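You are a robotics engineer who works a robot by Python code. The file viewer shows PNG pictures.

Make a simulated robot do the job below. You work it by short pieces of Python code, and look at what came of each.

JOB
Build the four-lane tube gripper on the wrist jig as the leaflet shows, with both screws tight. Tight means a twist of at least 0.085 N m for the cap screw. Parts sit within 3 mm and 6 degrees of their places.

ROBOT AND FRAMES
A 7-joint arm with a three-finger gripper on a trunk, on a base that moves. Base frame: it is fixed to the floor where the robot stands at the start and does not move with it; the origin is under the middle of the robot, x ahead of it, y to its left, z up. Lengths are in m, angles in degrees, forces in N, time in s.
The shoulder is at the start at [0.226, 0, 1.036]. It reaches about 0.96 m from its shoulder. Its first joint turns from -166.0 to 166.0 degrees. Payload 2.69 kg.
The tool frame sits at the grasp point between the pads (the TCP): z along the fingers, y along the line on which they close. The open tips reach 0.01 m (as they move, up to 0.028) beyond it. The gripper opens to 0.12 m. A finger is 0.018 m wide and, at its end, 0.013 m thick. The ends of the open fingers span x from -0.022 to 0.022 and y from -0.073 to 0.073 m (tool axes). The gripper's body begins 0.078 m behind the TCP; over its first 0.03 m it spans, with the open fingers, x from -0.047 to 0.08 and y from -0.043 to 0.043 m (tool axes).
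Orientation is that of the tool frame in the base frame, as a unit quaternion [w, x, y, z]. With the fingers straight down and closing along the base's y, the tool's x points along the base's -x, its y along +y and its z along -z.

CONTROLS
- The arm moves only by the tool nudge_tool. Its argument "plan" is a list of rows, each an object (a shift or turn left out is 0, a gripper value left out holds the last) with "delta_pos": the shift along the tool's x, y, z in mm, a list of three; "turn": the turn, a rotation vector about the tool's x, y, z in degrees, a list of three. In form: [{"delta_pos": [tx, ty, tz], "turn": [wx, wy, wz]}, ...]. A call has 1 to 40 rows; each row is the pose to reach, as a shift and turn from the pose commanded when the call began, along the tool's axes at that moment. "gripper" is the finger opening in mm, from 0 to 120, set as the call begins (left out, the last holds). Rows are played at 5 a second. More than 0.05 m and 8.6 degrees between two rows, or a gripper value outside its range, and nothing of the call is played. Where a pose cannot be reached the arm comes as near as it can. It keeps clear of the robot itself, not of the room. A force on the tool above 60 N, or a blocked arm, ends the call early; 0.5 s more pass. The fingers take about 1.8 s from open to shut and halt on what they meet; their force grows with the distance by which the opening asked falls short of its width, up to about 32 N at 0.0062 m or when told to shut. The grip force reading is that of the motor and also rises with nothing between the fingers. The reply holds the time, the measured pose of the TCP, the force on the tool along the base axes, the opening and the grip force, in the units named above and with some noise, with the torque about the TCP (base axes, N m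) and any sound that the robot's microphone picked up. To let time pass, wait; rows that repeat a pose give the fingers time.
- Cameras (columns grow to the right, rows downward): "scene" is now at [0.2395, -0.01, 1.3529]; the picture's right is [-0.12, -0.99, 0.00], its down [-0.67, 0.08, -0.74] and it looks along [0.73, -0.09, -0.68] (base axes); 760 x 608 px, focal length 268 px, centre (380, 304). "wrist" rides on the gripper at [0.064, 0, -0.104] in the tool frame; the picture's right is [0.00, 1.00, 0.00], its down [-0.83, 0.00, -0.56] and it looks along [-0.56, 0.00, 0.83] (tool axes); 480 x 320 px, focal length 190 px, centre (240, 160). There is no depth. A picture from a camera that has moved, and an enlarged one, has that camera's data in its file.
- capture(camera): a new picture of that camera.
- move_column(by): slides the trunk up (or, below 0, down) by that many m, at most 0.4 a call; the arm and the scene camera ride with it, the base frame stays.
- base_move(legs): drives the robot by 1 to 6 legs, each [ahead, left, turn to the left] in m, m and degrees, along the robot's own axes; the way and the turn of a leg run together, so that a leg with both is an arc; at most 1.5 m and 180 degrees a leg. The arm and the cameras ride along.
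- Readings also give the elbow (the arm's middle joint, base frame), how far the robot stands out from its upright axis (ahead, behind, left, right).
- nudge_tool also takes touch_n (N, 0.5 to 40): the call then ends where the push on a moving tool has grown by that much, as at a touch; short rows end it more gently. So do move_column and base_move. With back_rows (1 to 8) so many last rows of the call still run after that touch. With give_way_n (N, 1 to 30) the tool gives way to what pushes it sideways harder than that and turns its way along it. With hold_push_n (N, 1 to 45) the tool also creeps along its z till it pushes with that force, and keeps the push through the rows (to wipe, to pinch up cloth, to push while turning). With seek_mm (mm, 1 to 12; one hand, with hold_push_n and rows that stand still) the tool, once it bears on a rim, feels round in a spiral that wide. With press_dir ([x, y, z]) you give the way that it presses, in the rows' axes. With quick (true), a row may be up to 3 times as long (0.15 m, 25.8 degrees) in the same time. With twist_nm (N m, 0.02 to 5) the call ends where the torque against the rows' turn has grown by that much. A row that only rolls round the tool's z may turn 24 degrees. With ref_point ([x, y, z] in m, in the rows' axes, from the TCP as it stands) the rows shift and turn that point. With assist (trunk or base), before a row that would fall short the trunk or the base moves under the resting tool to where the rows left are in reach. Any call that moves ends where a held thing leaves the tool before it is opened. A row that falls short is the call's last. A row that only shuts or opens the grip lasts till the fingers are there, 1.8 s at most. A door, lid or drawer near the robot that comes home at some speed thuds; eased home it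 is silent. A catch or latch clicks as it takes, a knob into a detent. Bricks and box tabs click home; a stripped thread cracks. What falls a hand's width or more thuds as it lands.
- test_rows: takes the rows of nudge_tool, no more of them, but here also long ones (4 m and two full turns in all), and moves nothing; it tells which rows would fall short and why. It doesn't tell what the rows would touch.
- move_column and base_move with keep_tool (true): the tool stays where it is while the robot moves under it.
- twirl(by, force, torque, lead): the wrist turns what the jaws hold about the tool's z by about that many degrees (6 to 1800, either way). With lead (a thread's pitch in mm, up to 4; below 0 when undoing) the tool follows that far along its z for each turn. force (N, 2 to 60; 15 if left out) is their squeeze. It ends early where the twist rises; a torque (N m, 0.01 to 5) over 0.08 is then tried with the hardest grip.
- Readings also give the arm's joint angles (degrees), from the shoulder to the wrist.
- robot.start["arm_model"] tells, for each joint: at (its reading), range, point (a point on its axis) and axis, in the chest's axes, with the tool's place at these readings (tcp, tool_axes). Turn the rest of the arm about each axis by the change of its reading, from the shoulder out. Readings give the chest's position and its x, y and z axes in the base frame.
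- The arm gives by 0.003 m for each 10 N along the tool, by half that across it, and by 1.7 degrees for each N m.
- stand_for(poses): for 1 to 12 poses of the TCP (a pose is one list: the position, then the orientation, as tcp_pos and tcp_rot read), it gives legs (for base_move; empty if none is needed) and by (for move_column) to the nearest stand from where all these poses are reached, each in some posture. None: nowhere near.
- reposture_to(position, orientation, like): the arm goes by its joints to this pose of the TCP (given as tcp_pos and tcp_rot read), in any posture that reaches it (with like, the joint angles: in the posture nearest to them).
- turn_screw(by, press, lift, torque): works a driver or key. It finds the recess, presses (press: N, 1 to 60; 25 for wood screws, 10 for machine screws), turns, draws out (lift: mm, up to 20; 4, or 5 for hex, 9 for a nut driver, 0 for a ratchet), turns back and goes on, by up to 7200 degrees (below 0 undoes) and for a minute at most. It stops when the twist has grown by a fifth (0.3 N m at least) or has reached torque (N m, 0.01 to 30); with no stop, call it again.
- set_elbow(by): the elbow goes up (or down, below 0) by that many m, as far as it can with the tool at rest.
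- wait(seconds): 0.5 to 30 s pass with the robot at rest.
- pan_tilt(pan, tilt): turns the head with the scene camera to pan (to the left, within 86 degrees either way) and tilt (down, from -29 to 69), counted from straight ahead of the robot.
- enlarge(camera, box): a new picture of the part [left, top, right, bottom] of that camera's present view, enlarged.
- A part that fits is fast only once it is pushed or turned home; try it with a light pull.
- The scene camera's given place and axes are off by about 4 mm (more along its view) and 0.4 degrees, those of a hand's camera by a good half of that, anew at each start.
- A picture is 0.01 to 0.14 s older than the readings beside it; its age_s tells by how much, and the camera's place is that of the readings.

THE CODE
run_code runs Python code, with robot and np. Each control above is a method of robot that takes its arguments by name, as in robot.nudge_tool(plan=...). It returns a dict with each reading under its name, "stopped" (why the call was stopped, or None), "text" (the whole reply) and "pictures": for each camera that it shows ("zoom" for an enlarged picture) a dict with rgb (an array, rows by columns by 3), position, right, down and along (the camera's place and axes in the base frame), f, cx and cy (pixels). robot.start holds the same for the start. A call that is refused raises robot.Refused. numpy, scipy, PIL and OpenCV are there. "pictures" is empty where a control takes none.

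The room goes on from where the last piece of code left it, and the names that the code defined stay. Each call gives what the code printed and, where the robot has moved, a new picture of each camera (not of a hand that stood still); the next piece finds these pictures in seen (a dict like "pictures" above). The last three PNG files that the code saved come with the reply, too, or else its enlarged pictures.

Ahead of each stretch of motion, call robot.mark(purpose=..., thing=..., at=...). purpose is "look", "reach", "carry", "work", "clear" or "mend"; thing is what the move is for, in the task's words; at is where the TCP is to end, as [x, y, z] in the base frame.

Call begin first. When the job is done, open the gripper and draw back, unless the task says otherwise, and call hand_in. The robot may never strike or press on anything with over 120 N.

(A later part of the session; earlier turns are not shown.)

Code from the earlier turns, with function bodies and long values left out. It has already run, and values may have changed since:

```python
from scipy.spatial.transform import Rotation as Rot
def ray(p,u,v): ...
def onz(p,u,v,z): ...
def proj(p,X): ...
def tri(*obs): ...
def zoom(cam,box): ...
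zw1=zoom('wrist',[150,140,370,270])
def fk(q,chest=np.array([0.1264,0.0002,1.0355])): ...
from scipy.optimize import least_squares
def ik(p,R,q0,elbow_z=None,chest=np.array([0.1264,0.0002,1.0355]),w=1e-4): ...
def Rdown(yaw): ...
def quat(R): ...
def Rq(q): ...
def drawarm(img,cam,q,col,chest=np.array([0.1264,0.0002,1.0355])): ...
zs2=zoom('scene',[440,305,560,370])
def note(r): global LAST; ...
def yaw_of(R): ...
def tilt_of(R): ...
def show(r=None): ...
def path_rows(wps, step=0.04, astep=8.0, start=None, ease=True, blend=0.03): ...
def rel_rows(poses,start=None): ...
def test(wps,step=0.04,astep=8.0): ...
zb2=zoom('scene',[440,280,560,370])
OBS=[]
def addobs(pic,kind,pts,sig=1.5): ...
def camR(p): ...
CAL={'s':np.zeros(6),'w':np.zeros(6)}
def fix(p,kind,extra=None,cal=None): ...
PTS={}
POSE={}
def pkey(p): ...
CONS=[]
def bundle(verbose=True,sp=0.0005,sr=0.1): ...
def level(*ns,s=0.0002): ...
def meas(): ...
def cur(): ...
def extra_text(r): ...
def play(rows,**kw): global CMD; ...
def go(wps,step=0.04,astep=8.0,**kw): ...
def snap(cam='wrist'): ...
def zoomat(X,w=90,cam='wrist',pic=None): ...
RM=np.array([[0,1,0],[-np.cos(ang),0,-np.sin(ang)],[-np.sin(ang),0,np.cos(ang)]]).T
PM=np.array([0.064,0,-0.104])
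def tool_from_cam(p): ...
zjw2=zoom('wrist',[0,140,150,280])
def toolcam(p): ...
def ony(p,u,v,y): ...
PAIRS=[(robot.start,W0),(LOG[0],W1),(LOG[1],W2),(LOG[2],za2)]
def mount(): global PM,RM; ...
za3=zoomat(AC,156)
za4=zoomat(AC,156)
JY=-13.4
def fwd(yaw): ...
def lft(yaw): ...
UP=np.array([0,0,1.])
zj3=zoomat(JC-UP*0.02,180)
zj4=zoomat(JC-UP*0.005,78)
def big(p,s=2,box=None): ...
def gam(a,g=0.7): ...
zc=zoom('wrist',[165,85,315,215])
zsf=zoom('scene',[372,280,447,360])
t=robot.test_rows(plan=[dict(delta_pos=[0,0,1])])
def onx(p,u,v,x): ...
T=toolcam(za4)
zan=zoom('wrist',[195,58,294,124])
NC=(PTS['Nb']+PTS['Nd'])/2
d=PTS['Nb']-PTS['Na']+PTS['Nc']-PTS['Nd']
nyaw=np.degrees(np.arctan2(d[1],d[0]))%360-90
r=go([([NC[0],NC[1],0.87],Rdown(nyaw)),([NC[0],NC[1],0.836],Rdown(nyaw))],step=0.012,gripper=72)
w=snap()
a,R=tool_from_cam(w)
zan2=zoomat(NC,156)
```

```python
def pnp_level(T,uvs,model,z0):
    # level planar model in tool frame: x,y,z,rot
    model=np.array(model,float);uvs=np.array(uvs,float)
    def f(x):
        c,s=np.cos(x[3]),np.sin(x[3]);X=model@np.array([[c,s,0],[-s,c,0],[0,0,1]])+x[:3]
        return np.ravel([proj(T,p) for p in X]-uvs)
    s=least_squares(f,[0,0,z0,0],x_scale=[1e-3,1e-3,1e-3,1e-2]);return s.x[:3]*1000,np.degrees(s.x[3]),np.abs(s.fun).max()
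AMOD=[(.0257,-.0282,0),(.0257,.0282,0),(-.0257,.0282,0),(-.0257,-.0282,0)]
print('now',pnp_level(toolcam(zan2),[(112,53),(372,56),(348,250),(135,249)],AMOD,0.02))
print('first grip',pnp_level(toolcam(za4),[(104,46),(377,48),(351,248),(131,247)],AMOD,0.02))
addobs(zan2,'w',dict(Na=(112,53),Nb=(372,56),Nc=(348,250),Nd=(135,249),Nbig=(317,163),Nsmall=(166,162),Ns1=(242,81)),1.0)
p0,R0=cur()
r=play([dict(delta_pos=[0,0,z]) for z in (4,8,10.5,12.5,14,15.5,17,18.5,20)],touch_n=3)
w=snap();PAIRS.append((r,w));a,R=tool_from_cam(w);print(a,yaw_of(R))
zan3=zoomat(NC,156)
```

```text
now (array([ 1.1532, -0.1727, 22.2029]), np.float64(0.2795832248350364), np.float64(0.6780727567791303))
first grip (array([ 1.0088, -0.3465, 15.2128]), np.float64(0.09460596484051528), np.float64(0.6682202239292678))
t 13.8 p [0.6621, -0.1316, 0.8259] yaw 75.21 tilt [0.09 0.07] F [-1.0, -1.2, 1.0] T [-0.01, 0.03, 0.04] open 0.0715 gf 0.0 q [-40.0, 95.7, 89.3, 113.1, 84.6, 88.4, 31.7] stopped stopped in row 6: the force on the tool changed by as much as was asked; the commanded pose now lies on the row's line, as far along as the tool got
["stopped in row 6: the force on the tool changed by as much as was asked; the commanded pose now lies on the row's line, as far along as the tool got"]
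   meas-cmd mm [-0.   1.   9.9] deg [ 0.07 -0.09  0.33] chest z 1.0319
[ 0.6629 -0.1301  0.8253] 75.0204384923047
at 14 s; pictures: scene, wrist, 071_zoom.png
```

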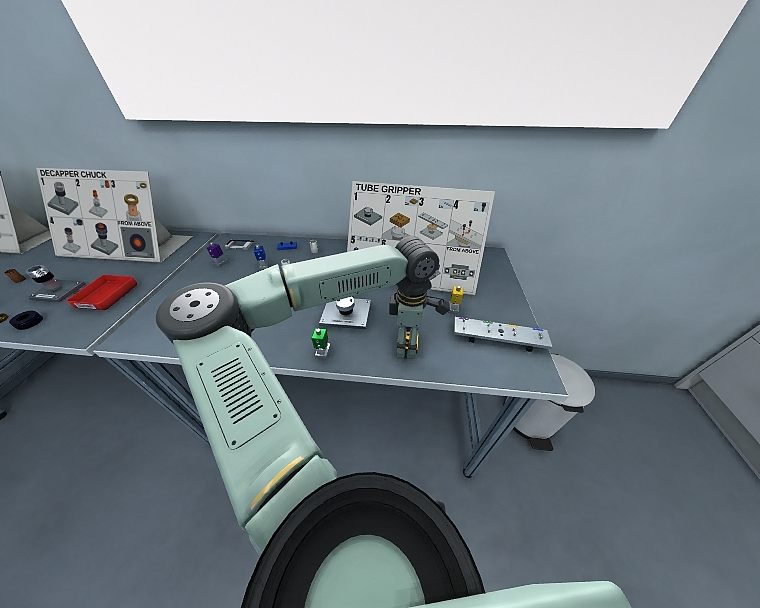

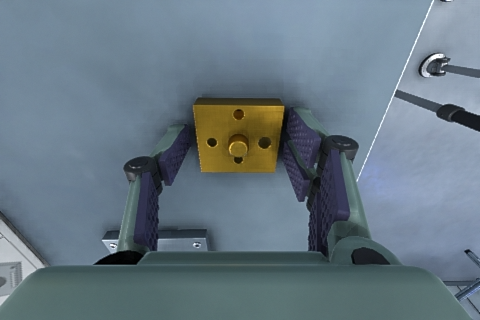

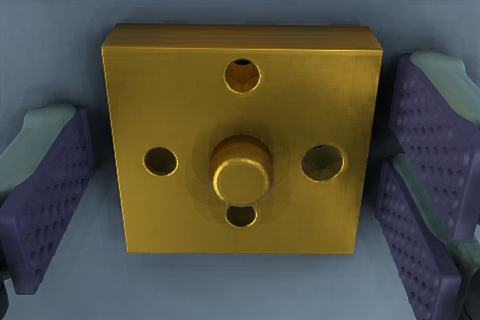

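```python
r=play([dict(delta_pos=[0,0,-1.5])],gripper=0)
zan4=zoomat(NC,156)
r=play([dict(delta_pos=[0,0,-z]) for z in (2,6,11,15,15,15)])
w=snap();PAIRS.append((r,w));a,R=tool_from_cam(w);print(a,yaw_of(R))
zan5=zoom('wrist',[160,83,316,187])
print(zan4['cx'],zan4['cy'],zan5['cx'],zan5['cy'])
```

```text
t 14.8 p [0.6603, -0.1307, 0.8275] yaw 75.14 tilt [0. 0.] F [-0.6, 0.6, 2.4] T [0.02, 0.01, -0.02] open 0.056 gf 31.4 q [-40.0, 95.8, 89.1, 113.2, 84.3, 88.6, 31.8] stopped None
   meas-cmd mm [-1.8  0.9  0.1] deg [-0.07  0.09 -0.07] chest z 1.032
t 16.1 p [0.6604, -0.1306, 0.8409] yaw 75.14 tilt [0. 0.] F [0.4, 0.0, -1.9] T [0.0, 0.01, 0.0] open 0.056 gf 30.9 q [-40.2, 96.8, 87.7, 113.2, 82.9, 89.5, 31.8] stopped None
['mean force: [0.19, -0.24, -1.04]']
   meas-cmd mm [-1.7  1.  -1.5] deg [-0.07  0.09 -0.07] chest z 1.0319
[ 0.6603 -0.1296  0.8412] 75.1155598939996
249.2 215.4 246.2 236.9
at 16 s; pictures: scene, wrist, 075_zoom.png, 078_zoom.png
```

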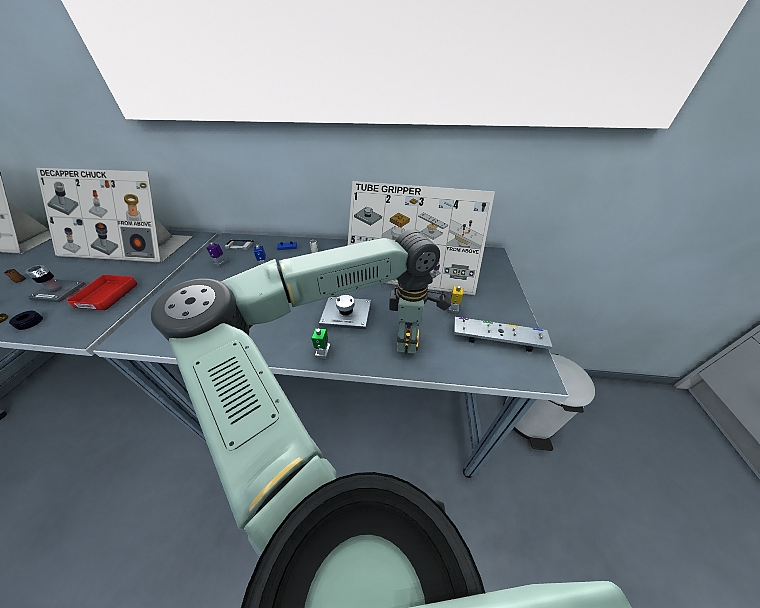

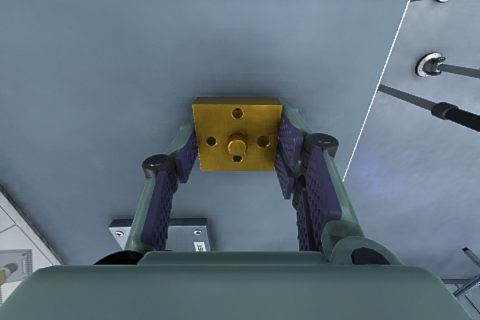

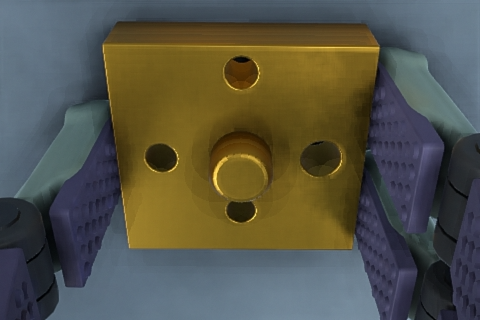

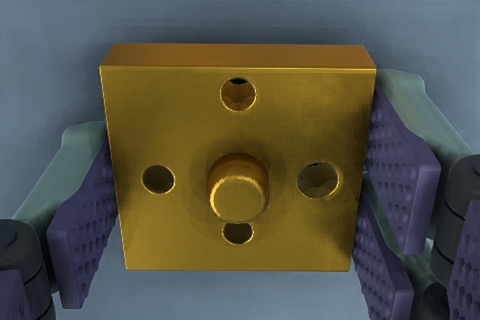

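```python
JC=(PTS['Jbig']+PTS['Jsmall'])/2
robot.mark(purpose='carry',thing='brass adapter',at=[JC[0],JC[1],0.877])
p0,R0=cur()
h=JC-0.07*fwd(JY);h[2]=0.918
r=go([([0.678,-0.095,0.905],Rdown(55)),(h,Rdown(JY))],step=0.02,astep=6)
w=snap();PAIRS.append((r,w));print(tool_from_cam(w)[0])
zj5=zoomat(JC-UP*0.02,180)
zj6=zoomat(JC-UP*0.005,78)
zan6=zoom('wrist',[160,83,316,187])
```

```text
t 20.0 p [0.7274, 0.0379, 0.9144] yaw -13.55 tilt [-0.11  0.01] F [0.1, 0.3, -1.9] T [0.0, -0.01, 0.02] open 0.056 gf 30.6 q [-54.7, 97.0, 78.7, 100.0, 80.9, 100.0, 146.7] stopped None
   meas-cmd mm [ 0.8  0.1 -3.6] deg [ 0.01  0.11 -0.15] chest z 1.0324
[0.7283 0.0379 0.9142]
at 20 s; pictures: scene, wrist, 083_zoom.png, 085_zoom.png, 086_zoom.png
```

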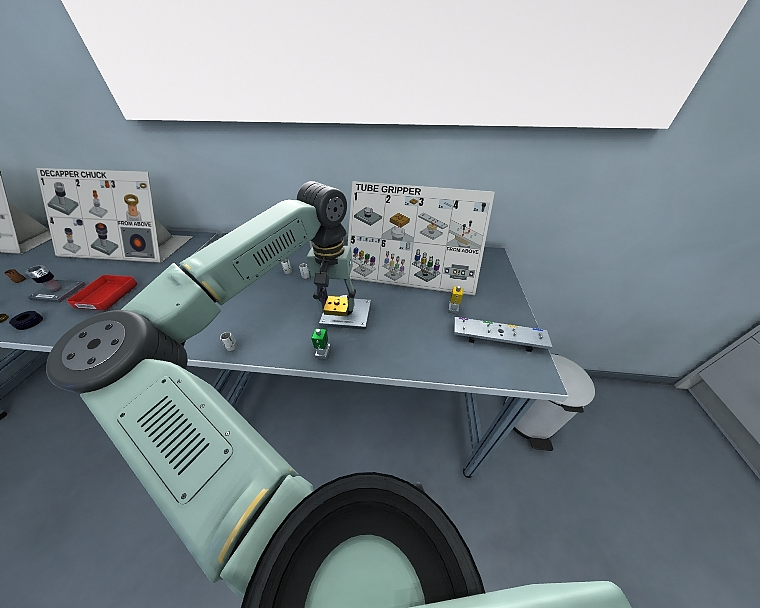

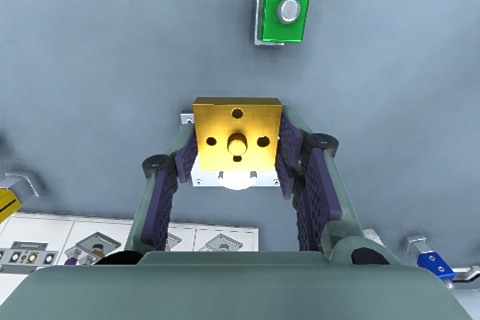

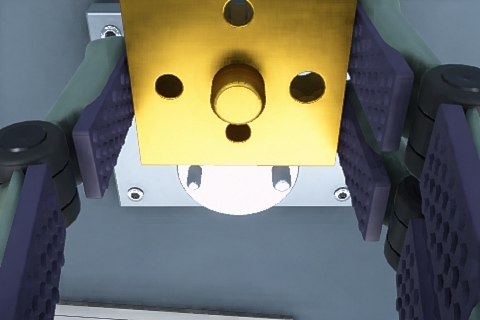

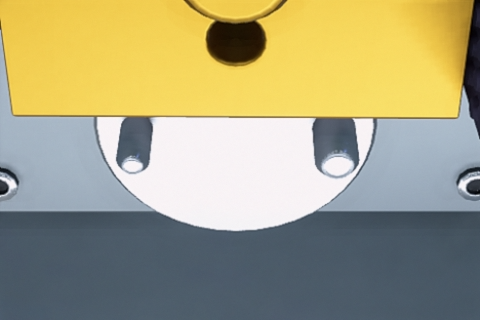

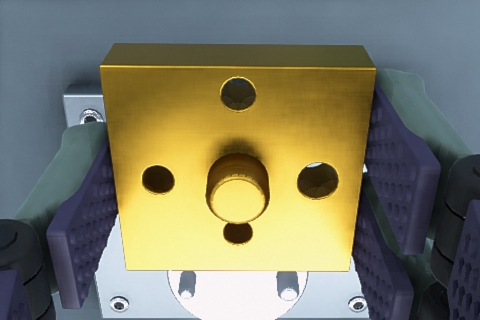

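```python
z=zoom('scene',[346,232,416,290])
z=zoom('scene',[410,240,482,297])
z=zoom('scene',[440,252,482,288])
```

```text
at 20 s; pictures: 088_zoom.png, 089_zoom.png, 090_zoom.png
```

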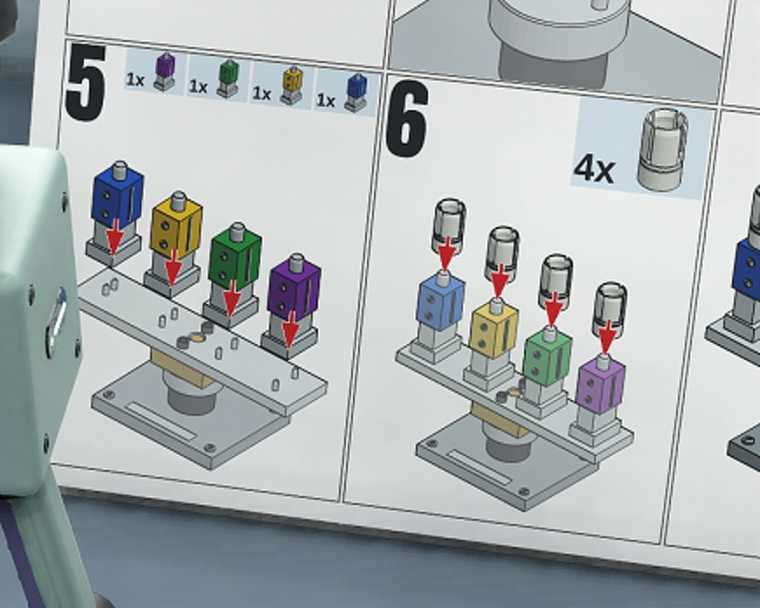

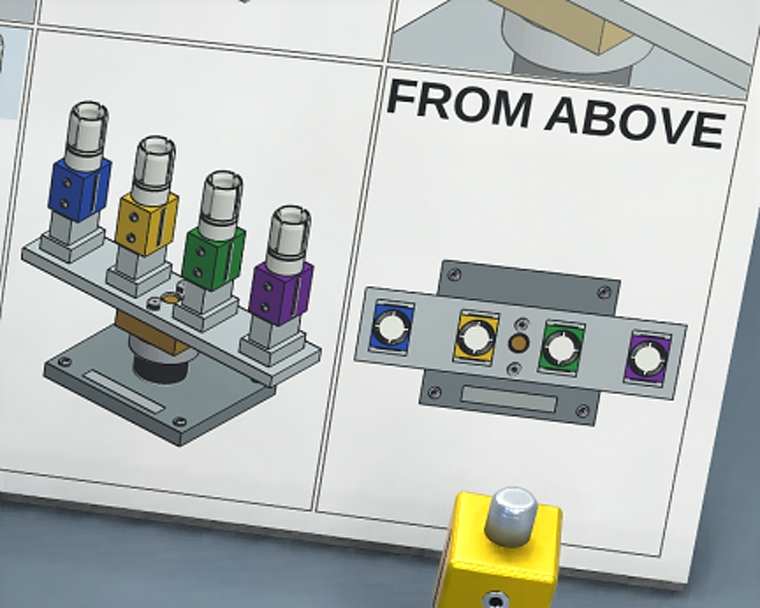

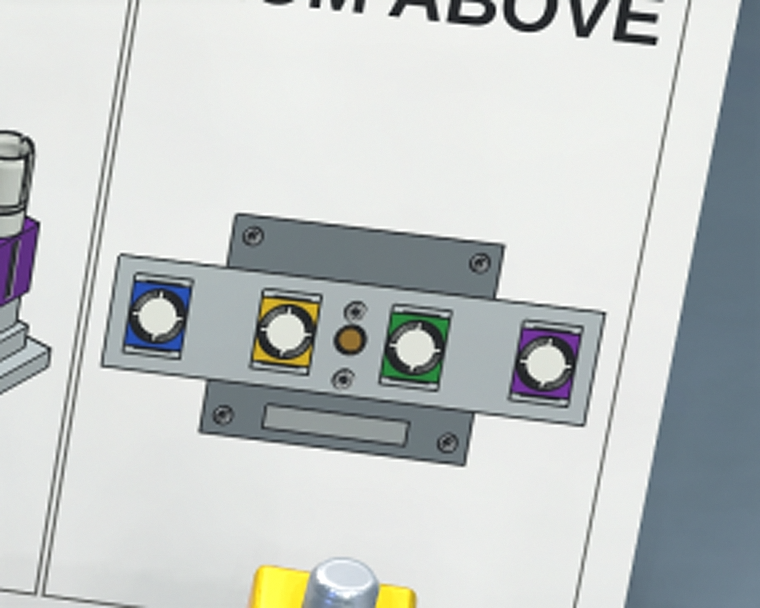

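```python
addobs(zan3,'w',dict(Na=(102,46),Nb=(383,50),Nc=(354,254),Nd=(127,253),Nbig=(323,163),Nsmall=(160,162),Ns1=(242,77)),1.0)
addobs(zj6,'w',dict(Jsmall=(132,163),Jbig=(338,165)),1.5)
addobs(zj5,'w',dict(JsBR=(135,194),JsBL=(342,195),JBR=(119,206)),1.0)
addobs(zan6,'w',dict(JsBR=(118,303),JsBL=(358,304),JFR=(64,95)),1.0)
CONS.append(lambda D:(D['Aa0'][2]-0.7995)/0.001)
bundle(('J','Aa'),sp=0.0007)
print(*mount(),PM,RM,sep='\n')
for r_,p in PAIRS:
    if pkey(p) in POSE:
        c=fix(p,'w',POSE[pkey(p)]);c0=fix(p,'w')
        print('fit-cam',((c['position']-c0['position'])*1000).round(1),'read-cam',((np.array(r_['tcp_pos'])-tool_from_cam(p)[0])*1000).round(1),r_['t'])
print('held',pnp_level(toolcam(zan6),[(100,66),(376,69),(349,270),(126,270)],AMOD,0.02))
```

```text
s mm [-1.43  1.21 -5.67] +- [2.06 2.33 2.27] deg [-0.5  0.1  0.2] +- [0.18 0.17 0.13]
w mm [ 1.14 -0.17 -0.59] +- [0.61 0.75 1.05] deg [-0.14  0.25  0.01] +- [0.11 0.1  0.12]
rms px 0.6 worst [('Ac', 'w', array([1.2, 2.8])), ('BFL', 's', array([ 2.5, -2.1])), ('JFR', 'w', array([-1.3, -0.1])), ('JBR', 'w', array([ 1.3, -0.4]))]
Aa [ 0.6842 -0.1798  0.8152] [0.5 0.5 1. ]
Aa0 [ 0.6843 -0.1798  0.7994] [0.5 0.5 0.9]
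JBL [0.8608 0.0718 0.8105] [1.1 1.1 1.1]
JBR [ 0.8314 -0.0537  0.8106] [0.8 0.7 1.1]
JFL [0.7553 0.0967 0.8105] [1.1 1.  1.1]
JFR [ 0.7257 -0.0287  0.8104] [0.6 0.6 1.1]
Jbig [0.7977 0.0392 0.8596] [0.8 0.7 1.1]
JsBL [0.85   0.0649 0.8122] [1.  0.9 1.1]
JsBR [ 0.8243 -0.0424  0.8122] [0.7 0.7 1.1]
JsFL [0.7623 0.0856 0.8122] [0.9 1.  1.1]
JsFR [ 0.7369 -0.0213  0.8122] [0.7 0.7 1.1]
Jsmall [0.789  0.0042 0.8596] [0.7 0.7 1.1]
[[  63.0017    0.774  -104.7   ]
 [  64.7033    0.0415 -103.0569]
 [  64.2775   -1.3257 -104.8569]
 [  64.0244   -1.5368 -103.3   ]
 [  64.6569   -1.2886 -102.7   ]
 [  64.8102   -1.5303 -102.7567]
 [  63.1785   -2.0253 -106.254 ]
 [  62.0095    0.3141 -103.2989]
 [  62.4565   -0.7348 -103.2983]
 [  63.0632   -0.1822 -104.3   ]
 [  63.197    -0.2942 -103.6746]]
[[-0.0827 -0.0128 -0.0865]
 [ 0.0724  0.075  -0.155 ]
 [ 0.0782  0.0576  0.1507]
 [ 0.0349 -0.0361 -0.2278]
 [ 0.0328 -0.0752  0.0165]
 [ 0.0102  0.0226  0.0705]
 [-0.017   0.0796  0.1228]
 [-0.0942 -0.091   0.0348]
 [-0.0118 -0.0698  0.0842]
 [ 0.0054  0.0244 -0.0513]
 [-0.0283  0.0256  0.0409]]
[ 0.0636 -0.0007 -0.1038]
[[ 0.0046 -0.8314 -0.5557]
 [ 1.      0.0037  0.0027]
 [-0.0002 -0.5557  0.8314]]
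fit-cam [-0.2  0.   0. ] read-cam [-0.7 -1.4 -1. ] 0.0
fit-cam [0.4 0.  0.2] read-cam [ 1.  -1.2  0.9] 1.3
fit-cam [ 1.1  1.  -0.5] read-cam [-0.8  0.6 -0.9] 5.2
fit-cam [-0.4 -0.5  0.2] read-cam [-1.1  0.1  0.6] 6.2
fit-cam [-0.1  0.4  0.1] read-cam [-1.1  0.7  1.2] 7.4
fit-cam [-0.5 -0.  -0.8] read-cam [-1.2 -0.3 -2.4] 10.5
fit-cam [-0.2 -0.5  0.3] read-cam [ 0.4 -1.9  0.4] 12.2
fit-cam [ 0.  -0.3  0.1] read-cam [-0.5 -1.1  0.5] 13.8
fit-cam [0.3 0.1 0.4] read-cam [-0.5 -0.4  0.1] 20.0
held (array([ 0.4774, -0.5452, 13.8648]), np.float64(0.174031436690316), np.float64(1.0959547489448482))
at 20 s; pictures: none, as the robot has not moved
```

```python
PM=np.array([0.064,0,-0.104])
def truepose(p):
    c=fix(p,'w',POSE.get(pkey(p)));t=toolcam(p)
    R=camR(c)@camR(t).T
    return c['position']-R@t['position'],R
def to_cmd(p_true,R_true,pic):
    # command pose that should bring the true tool pose (as seen in pic) to the wanted one
    a,R=truepose(pic);p0,R0=cur()
    dR=Rot.from_matrix(R_true@R.T).as_rotvec();dR[:2]=0
    return p0+(np.array(p_true)-a),Rot.from_rotvec(dR).as_matrix()@R0
JY=-13.3;JC=np.array([0.7933,0.0216,0.8596])
hp,hr,_=pnp_level(toolcam(zan6),[(100,66),(376,69),(349,270),(126,270)],AMOD,0.02);hp=hp/1000;print(hp,hr)
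Rt=Rdown(JY+hr)   # tool z is down: a turn of +hr about it is -hr in yaw
pt=JC-Rt@np.array([hp[0],hp[1],0]);pt[2]=0.8596+hp[2]+0.0158+0.004
print(truepose(zan6)[0],yaw_of(truepose(zan6)[1]),pt)
pc,Rc=to_cmd(pt,Rt,zan6)
r=go([(pc+UP*0.008-0.012*fwd(JY),Rc),(pc,Rc)],step=0.02)
w=snap();PAIRS.append((r,w));print(truepose(w)[0],yaw_of(truepose(w)[1]))
zj7=zoom('wrist',[120,40,360,200])
zj8=zoom('wrist',[150,55,330,175])
zsj=zoom('scene',[312,275,378,335])
```

```text
[0.0009 0.0002 0.0137] 0.17403143641828672
[0.7286 0.0376 0.9145] -13.498906426121671 [0.7941 0.0212 0.8931]
t 21.4 p [0.7907, 0.0221, 0.8956] yaw -13.55 tilt [-0.11  0.01] F [-0.1, -0.1, -2.2] T [0.04, -0.02, 0.0] open 0.056 gf 31.3 q [-45.5, 96.3, 82.2, 86.1, 84.1, 98.3, 152.0] stopped None
   meas-cmd mm [-1.4  0.6 -1. ] deg [ 0.01  0.11 -0.53] chest z 1.0324
[0.7918 0.0214 0.8951] -13.504547706006184
at 21 s; pictures: scene, wrist, 093_zoom.png, 094_zoom.png, 095_zoom.png
```

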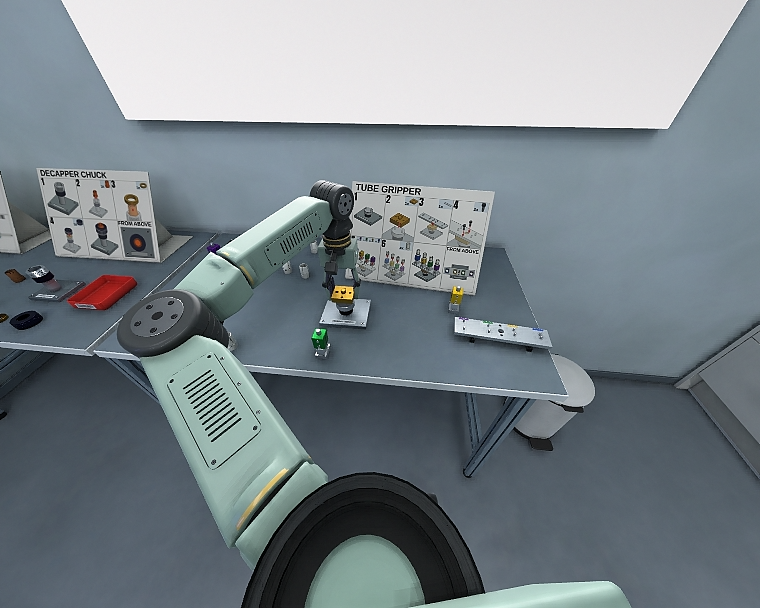

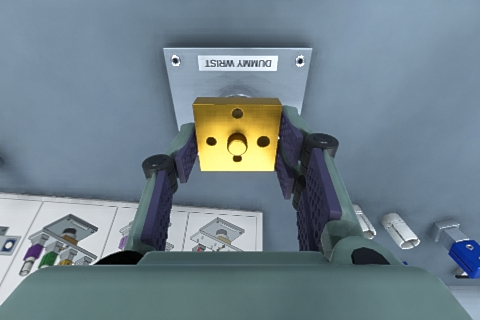

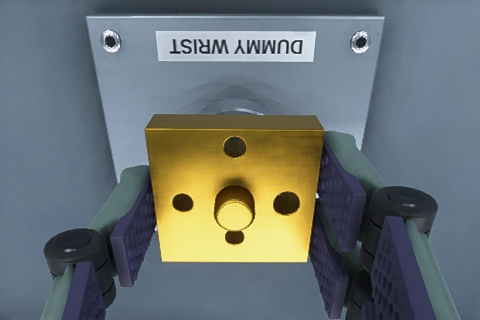

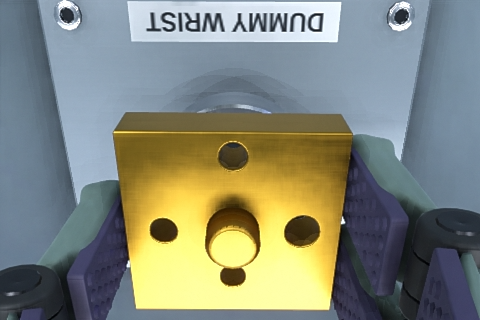

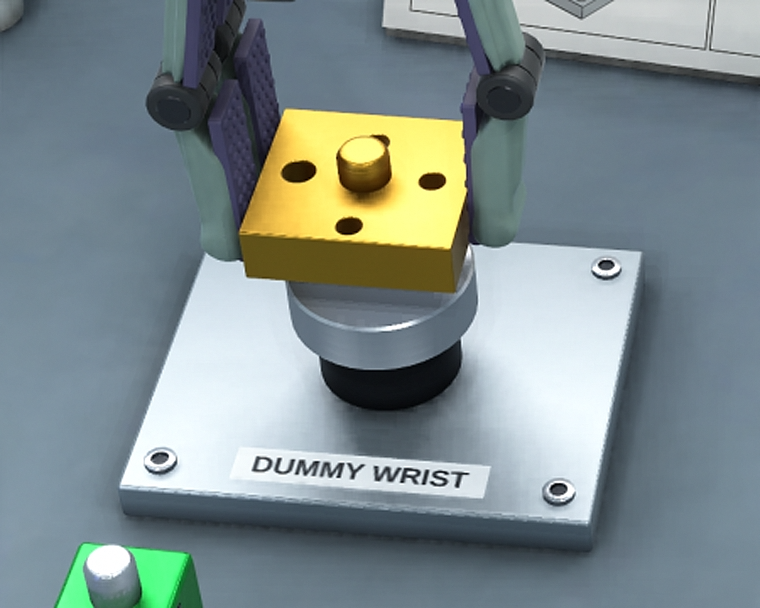

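```python
addobs(zj7,'w',dict(JFR=(86,15),JFL=(384,16),JsFR=(110,41),JsFL=(361,42)),0.8)
addobs(zj8,'w',dict(JsFR=(67,14),JsFL=(401,16),Ha=(112,131),Hb=(353,133),Hc=(330,310),Hd=(136,309),Hbig=(302,231),Hsmall=(164,230),Hs1=(233,156)),0.8)
addobs(zsj,'s',dict(JsBR=(606,266),JsFL=(160,459),JsFR=(559,490),JBR=(645,253),JFL=(121,487),JFR=(594,526),Hb=(241,234),Ha=(455,252),Hc=(285,110),Hbig=(298,171),Hsmall=(432,181),Hs1=(349,226)),2)
level('Ha','Hb','Hc','Hd','Hbig','Hsmall','Hs1',s=0.0003)
CONS.append(lambda D:np.array([np.linalg.norm(D['Ha']-D['Hb'])-np.linalg.norm(D['Aa']-D['Ab']),np.linalg.norm(D['Hc']-D['Hd'])-np.linalg.norm(D['Ac']-D['Ad'])])/0.0002)
bundle(('H','J'),sp=0.0007)
HC=np.mean([PTS[k] for k in ('Ha','Hb','Hc','Hd')],0)
JP=(PTS['Jbig']+PTS['Jsmall'])/2;JQ=np.mean([PTS[k] for k in ('JBL','JBR','JFL','JFR','JsBL','JsBR','JsFL','JsFR')],0)
def ang2(d): return np.degrees(np.arctan2(d[1],d[0]))
print(HC,(PTS['Hbig']+PTS['Hsmall'])/2,JP,JQ)
print(ang2(PTS['Hb']-PTS['Ha']+PTS['Hc']-PTS['Hd']),ang2(PTS['JFL']-PTS['JFR']+PTS['JBL']-PTS['JBR']))
print(truepose(zj7)[0])
```

```text
s mm [-1.8   0.83 -5.05] +- [1.92 2.18 2.09] deg [-0.53  0.13  0.22] +- [0.17 0.16 0.11]
w mm [ 1.18 -0.21 -0.48] +- [0.55 0.71 1.  ] deg [-0.15  0.25 -0.01] +- [0.1  0.09 0.11]
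rms px 0.68 worst [('Ac', 'w', array([1.2, 2.8])), ('JFR', 's', array([-4.3, -1.5])), ('BFL', 's', array([ 2.6, -2.1])), ('JFR', 's', array([-2. ,  1.6]))]
Ha [0.7588 0.001  0.883 ] [0.5 0.6 1.1]
Hb [0.7719 0.0552 0.883 ] [0.6 0.6 1.1]
Hbig [0.7946 0.0397 0.8831] [0.7 0.6 1.2]
Hc [0.8219 0.0433 0.883 ] [0.8 0.7 1.2]
Hd [ 0.8088 -0.0108  0.883 ] [0.7 0.6 1.2]
Hs1 [0.771  0.0269 0.8831] [0.6 0.6 1.2]
Hsmall [0.7862 0.0049 0.8831] [0.6 0.6 1.2]
JBL [0.8604 0.0715 0.8105] [0.9 0.9 1.1]
JBR [ 0.831  -0.0539  0.8106] [0.7 0.6 1.1]
JFL [0.7547 0.0962 0.8106] [0.7 0.8 1.1]
JFR [ 0.7254 -0.0287  0.8105] [0.5 0.5 1.1]
Jbig [0.7975 0.039  0.8597] [0.7 0.6 1.1]
JsBL [0.8496 0.0646 0.8123] [0.8 0.8 1.1]
JsBR [ 0.824  -0.0425  0.8124] [0.6 0.6 1.1]
JsFL [0.7621 0.0854 0.8123] [0.6 0.7 1.1]
JsFR [ 0.7367 -0.0216  0.8124] [0.5 0.5 1.1]
Jsmall [0.7888 0.004  0.8596] [0.6 0.6 1.1]
[0.7903 0.0222 0.883 ] [0.7904 0.0223 0.8831] [0.7931 0.0215 0.8596] [0.793  0.0214 0.8115]
76.42164407013607 76.79704217578711
[0.792  0.0215 0.8951]
at 21 s; pictures: none, as the robot has not moved
```

```python
p0,R0=cur();dl=np.array([0.0027,-0.00075,0]);R1=Rot.from_euler('z',0.37,degrees=True).as_matrix()@R0
rows=rel_rows([(p0+dl-UP*z/1000,R1) for z in (1,3,5,7,9,11,13,15,17,19,21,23,25)])
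r=play(rows,touch_n=6)
w=snap();PAIRS.append((r,w));print(truepose(w)[0],yaw_of(truepose(w)[1]))
zj9=zoom('wrist',[120,40,360,200])
zsj2=zoom('scene',[312,275,378,335])
```

```text
t 24.4 p [0.7939, 0.0212, 0.8776] yaw -13.10 tilt [-0.23  0.03] F [-4.6, 0.7, -0.3] T [0.02, 0.03, -0.05] open 0.056 gf 31.2 q [-45.2, 95.0, 83.5, 85.9, 85.3, 97.0, 151.8] stopped stopped in row 13: the force on the tool changed by as much as was asked; the commanded pose now lies on the row's line, as far along as the tool got
["stopped in row 13: the force on the tool changed by as much as was asked; the commanded pose now lies on the row's line, as far along as the tool got"]
   meas-cmd mm [-0.9  0.5  6. ] deg [ 0.03  0.23 -0.44] chest z 1.0324
[0.7966 0.0216 0.8773] -13.025036687084404
at 24 s; pictures: scene, wrist, 099_zoom.png, 100_zoom.png
```

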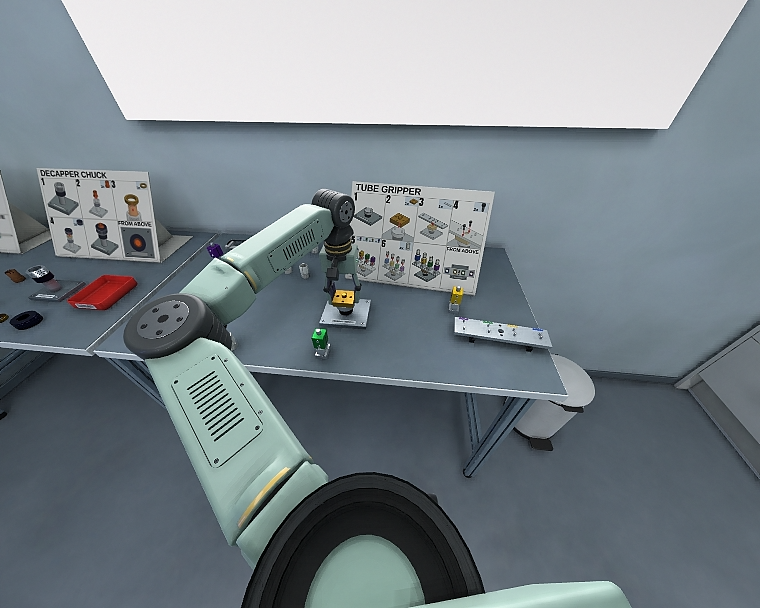

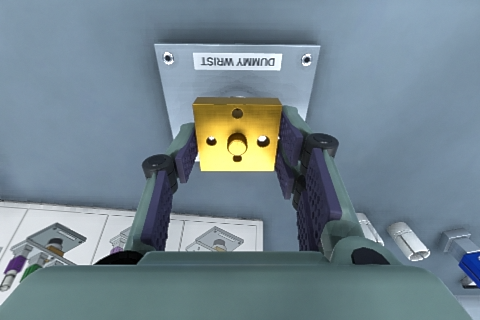

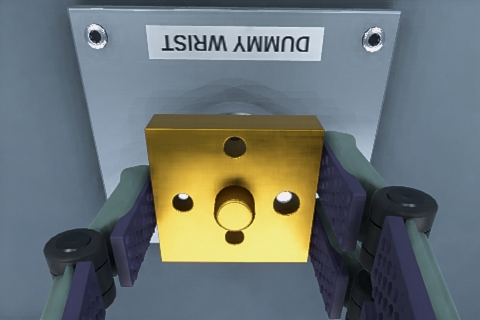

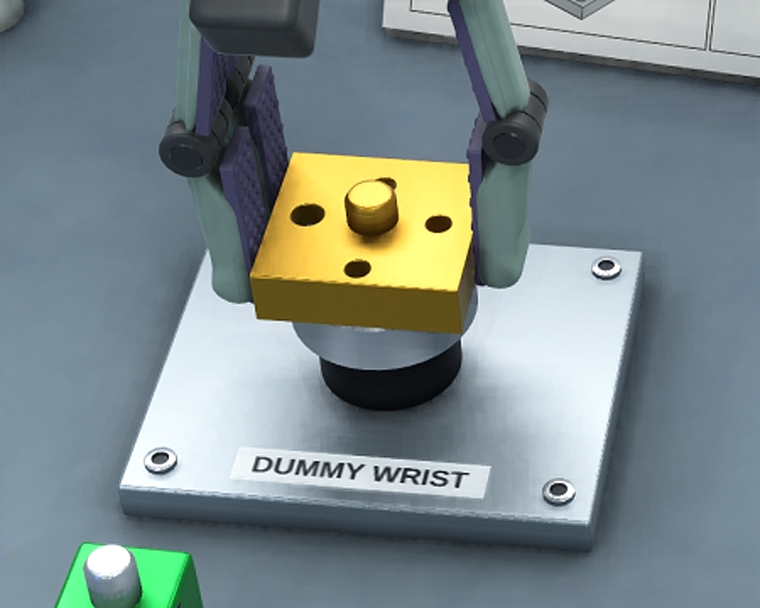

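```python
robot.mark(purpose='work',thing='brass adapter',at=[0.793,0.0215,0.876])
p0,R0=cur()
rows=rel_rows([(p0-0.001*fwd(JY)-UP*z/1000,R0) for z in (1,2.2,3.4,4.6,5.8,7,8.2)])
r=play(rows,touch_n=10)
w=snap();PAIRS.append((r,w));print(truepose(w)[0],yaw_of(truepose(w)[1]))
zj10=zoom('wrist',[120,40,360,200])
zsj3=zoom('scene',[312,275,378,335])
```

```text
t 25.9 p [0.7936, 0.0212, 0.8776] yaw -12.97 tilt [0.01 0.11] F [1.1, 0.4, -0.3] T [0.01, -0.05, -0.03] open 0.056 gf 31.4 q [-45.4, 95.0, 83.5, 86.1, 85.3, 96.8, 151.6] stopped stopped in row 5: the force on the tool changed by as much as was asked; the commanded pose now lies on the row's line, as far along as the tool got
["stopped in row 5: the force on the tool changed by as much as was asked; the commanded pose now lies on the row's line, as far along as the tool got"]
   meas-cmd mm [ 0.7 -0.2  8.2] deg [ 0.09 -0.24  0.13] chest z 1.0323
[0.7952 0.0206 0.8773] -13.02084584467891
at 26 s; pictures: scene, wrist, 104_zoom.png, 105_zoom.png
```

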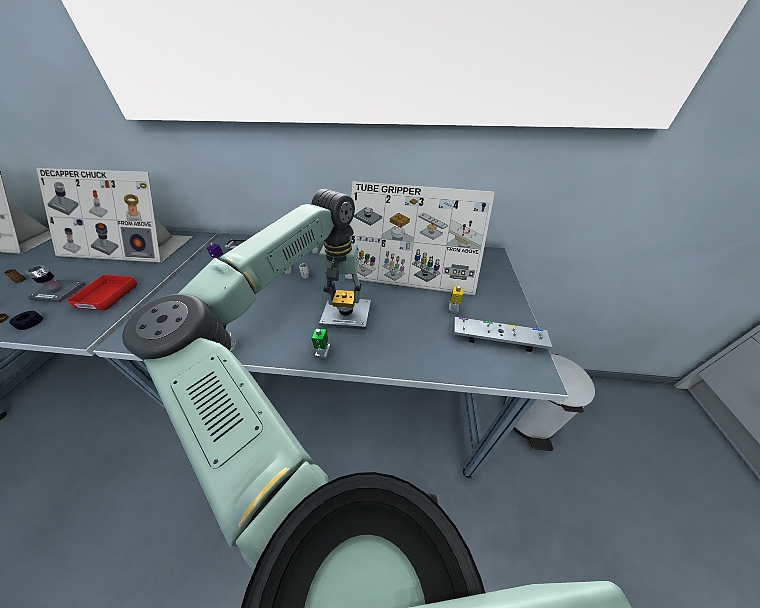

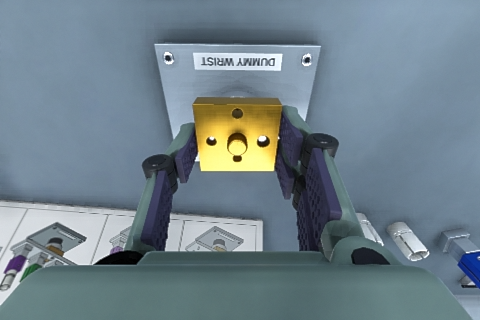

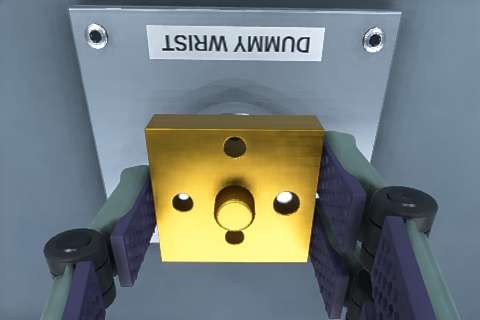

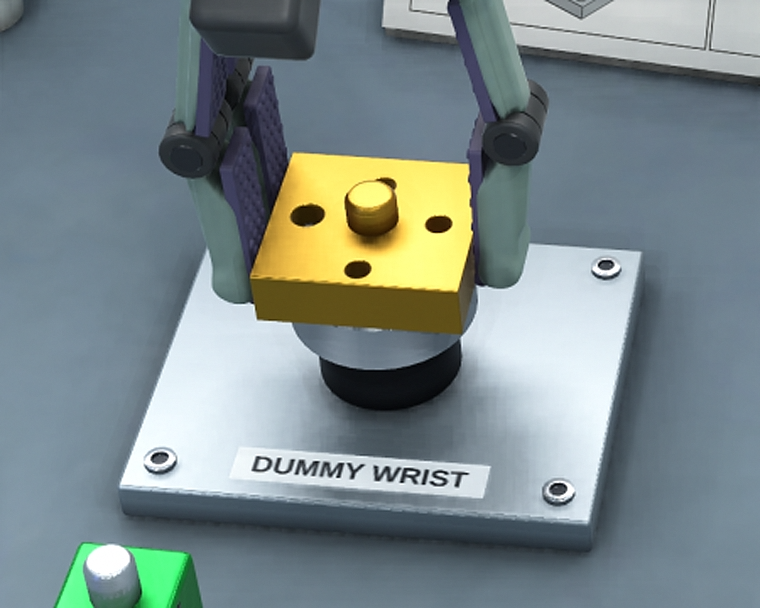

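```python
BH=PTS['Bh'].copy();byaw=ang2(PTS['BFL']-PTS['BFR']+PTS['BBL']-PTS['BBR']);print(BH,byaw,PTS['Ytop'])
p0,R0=cur()
robot.mark(purpose='clear',thing='brass adapter',at=[p0[0],p0[1],0.925])
r=play([dict(delta_pos=[0,0,0])],gripper=78)
robot.mark(purpose='reach',thing='lane bar',at=[BH[0],BH[1],0.835])
r=go([([p0[0],p0[1],0.93],R0),([0.67,-0.31,0.93],Rdown(62)),([BH[0],BH[1],0.885],Rdown(byaw))])
w=snap();PAIRS.append((r,w));print(truepose(w)[0],yaw_of(truepose(w)[1]))
zb3=zoomat(BH,120)
zb4=zoom('wrist',[60,0,420,240])
zsj4=zoom('scene',[312,275,378,335])
```

```text
[ 0.6555 -0.3772  0.8219] 71.12637393420975 [ 0.7785 -0.2936  0.8767]
t 26.6 p [0.7937, 0.0201, 0.8768] yaw -12.97 tilt [0.01 0.11] F [0.3, 0.6, 0.7] T [0.0, 0.0, -0.02] open 0.0781 gf 0.1 q [-45.4, 94.9, 83.6, 86.2, 85.4, 96.7, 151.6] stopped None
['mean force: [0.21, 0.0, 0.52]']
   meas-cmd mm [ 0.1 -1.1 -0.8] deg [0. 0. 0.] chest z 1.0324
t 30.0 p [0.6559, -0.3798, 0.8844] yaw 71.03 tilt [-0.44 -0.17] F [0.4, 0.1, 0.7] T [0.01, -0.02, 0.03] open 0.0781 gf 0.0 q [-1.6, 103.6, 92.0, 84.6, 75.9, 89.1, 26.2] stopped None
   meas-cmd mm [ 0.4 -2.6 -0.6] deg [-0.17  0.44 -0.09] chest z 1.0324
[ 0.6566 -0.3781  0.8838] 71.10734141978824
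at 30 s; pictures: scene, wrist, 111_zoom.png, 112_zoom.png, 113_zoom.png
```

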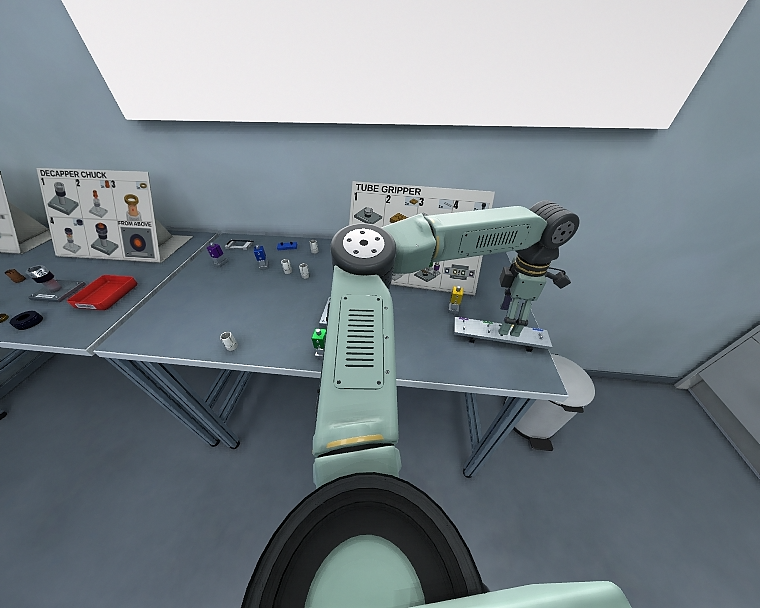

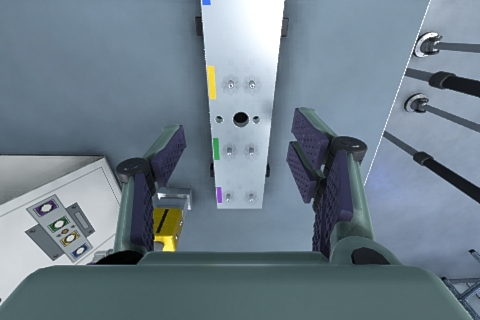

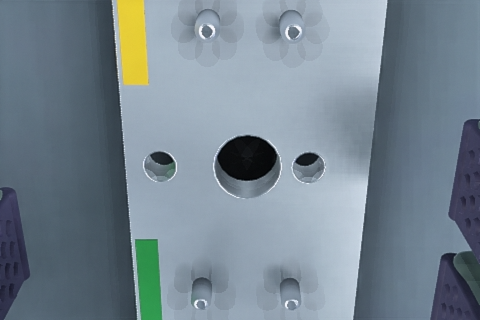

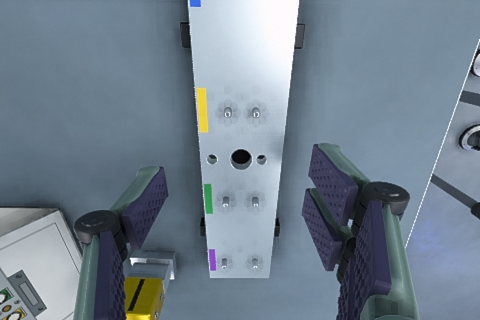

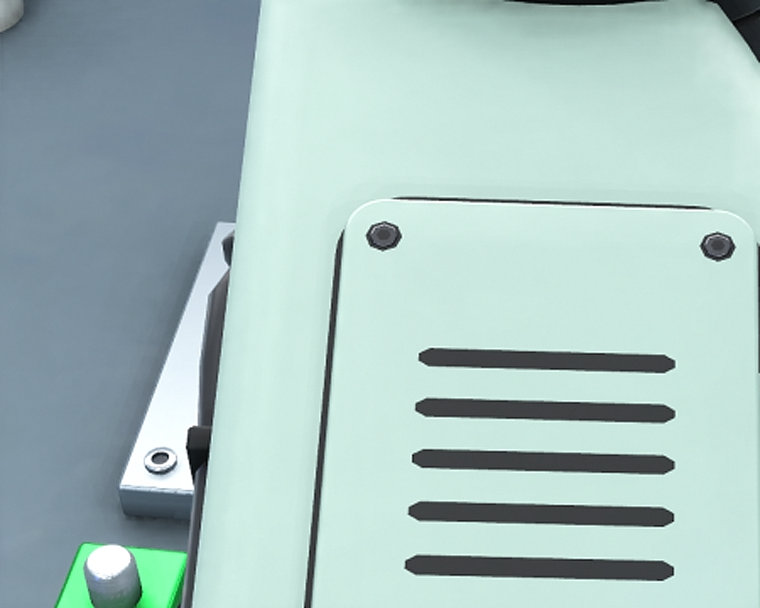

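```python
addobs(zb3,'w',dict(Bh=(247,167),Bhb=(160,166),Bhf=(308,167),BpYb=(207,31),BpYf=(293,31),BpGb=(201,304),BpGf=(292,304)),1.0)
addobs(zb4,'w',dict(BBL=(209,278),BFL=(270,278),BpPb=(224,267),BpPf=(255,267)),0.8)
addobs(zb2,'s',dict(BpPb=(154,271),BpPf=(155,317),BpGb=(310,298),BpGf=(313,336),BpYb=(472,325),BpYf=(477,356),BpBb=(638,354),BpBf=(644,377)),1.5)
addobs(zs2,'s',dict(BpPb=(150,203),BpPf=(151,250),BpGb=(304,230),BpGf=(309,268),BpYb=(465,258),BpYf=(471,289),BpBb=(630,287),BpBf=(636,309)),1.5)
level(*['Bp'+a+b for a in 'PGYB' for b in 'bf'])
bundle('Bh',sp=0.0007)
BH=PTS['Bh'].copy();byaw=ang2(PTS['BFL']-PTS['BFR']+PTS['BBL']-PTS['BBR']);print(BH,byaw)
for n in PTS:
    if n[0]=='B':
        d=PTS[n]-BH;print(n,np.array([d@fwd(byaw),d@lft(byaw),d[2]]).round(4)*1000)
print(truepose(zb3)[0],yaw_of(truepose(zb3)[1]))
zy=zoom('wrist',[115,180,225,255])
zys=zoom('scene',[432,278,482,318])
zbs=zoom('scene',[445,305,555,365])
```

```text
s mm [-1.26  1.06 -5.77] +- [1.84 2.14 1.87] deg [-0.51  0.09  0.26] +- [0.17 0.15 0.1 ]
w mm [ 1.39 -0.22 -0.71] +- [0.52 0.7  0.99] deg [-0.15  0.24 -0.02] +- [0.1  0.09 0.1 ]
rms px 0.66 worst [('Ac', 'w', array([0.9, 2.7])), ('JFR', 's', array([-4.3, -1.6])), ('BFL', 's', array([ 2.9, -1.8])), ('BFL', 'w', array([ 2.3, -0.3]))]
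Bh [ 0.6539 -0.3762  0.8234] [0.8 0.6 1.2]
Bhb [ 0.6727 -0.3828  0.8234] [0.8 0.6 1.2]
Bhf [ 0.6407 -0.3717  0.8234] [0.8 0.6 1.2]
[ 0.6539 -0.3762  0.8234] 71.0481937862675
BBL [117.7 -28.5  -0. ]
BBR [-118.1  -27.8    0. ]
BFL [118.3  28.3  -0. ]
BFR [-117.6   27.6    0. ]
Bh [0. 0. 0.]
Bhb [ -0.1 -19.9   0.1]
Bhf [-0.1 13.9  0. ]
BpBb [-94.5  -5.4   8.3]
BpBf [-94.3   6.6   8.3]
BpGb [ 31.7 -10.9   8.3]
BpGf [31.7 11.1  8.3]
BpPb [ 94.4 -13.6   8.3]
BpPf [94.5 13.3  8.3]
BpYb [-31.5  -8.3   8.3]
BpYf [-31.5   8.6   8.3]
[ 0.6567 -0.3787  0.8839] 71.10545068947398
at 30 s; pictures: 115_zoom.png, 116_zoom.png, 117_zoom.png
```

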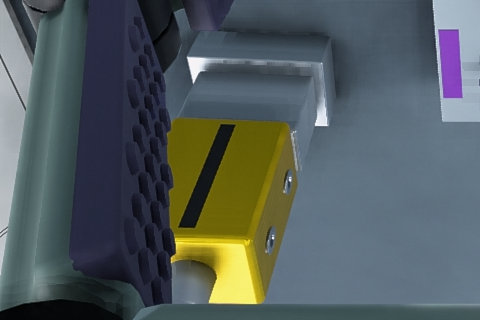

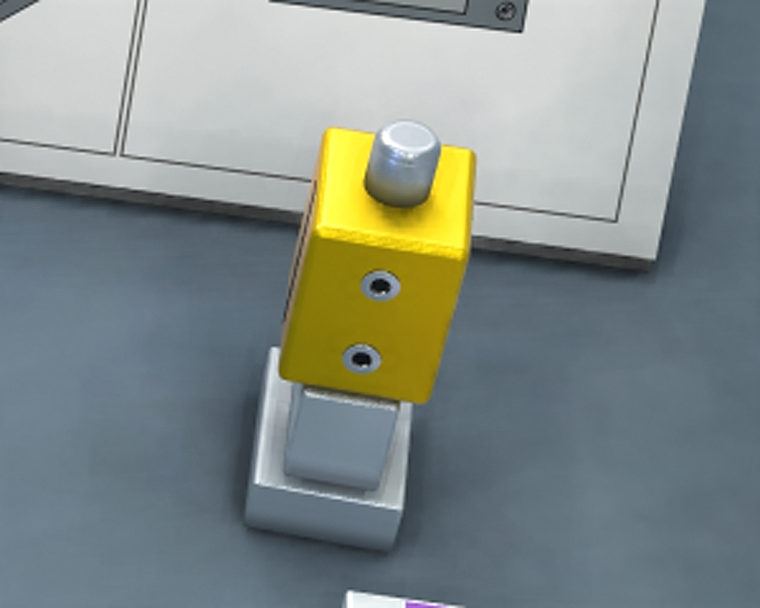

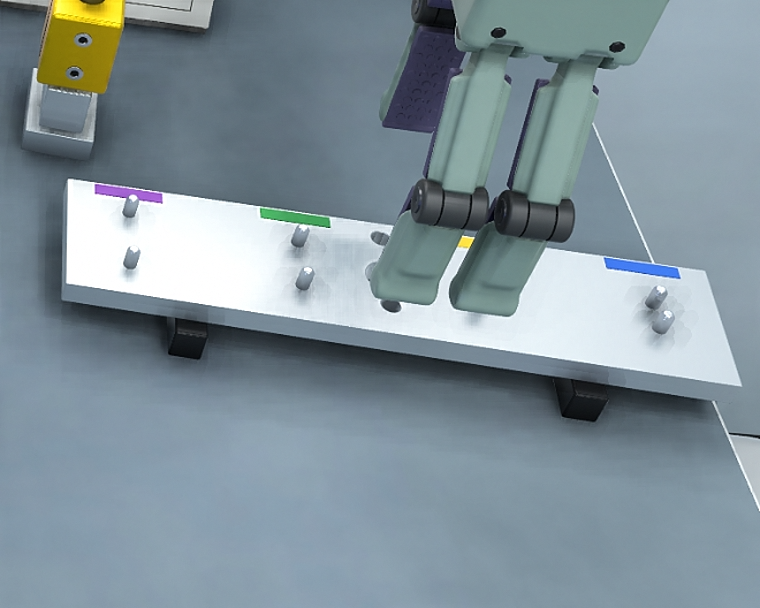

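```python
pc,Rc=to_cmd([BH[0],BH[1],0.834],Rdown(byaw),zb3)
r=go([(pc+UP*0.02,Rc),(pc,Rc)],step=0.02,gripper=72)
w=snap();PAIRS.append((r,w));print(truepose(w)[0],yaw_of(truepose(w)[1]))
zb5=zoom('wrist',[120,40,360,200])
```

```text
t 31.2 p [0.6533, -0.3754, 0.835] yaw 71.03 tilt [-0.44 -0.17] F [0.3, 0.8, 0.0] T [0.02, 0.0, 0.0] open 0.0724 gf 0.0 q [-2.3, 100.2, 95.2, 87.1, 79.1, 85.2, 25.0] stopped None
   meas-cmd mm [ 0.6 -0.7 -0.1] deg [-0.17  0.44 -0.03] chest z 1.0324
[ 0.6523 -0.3759  0.8349] 71.10668368768621
at 31 s; pictures: scene, wrist, 120_zoom.png
```

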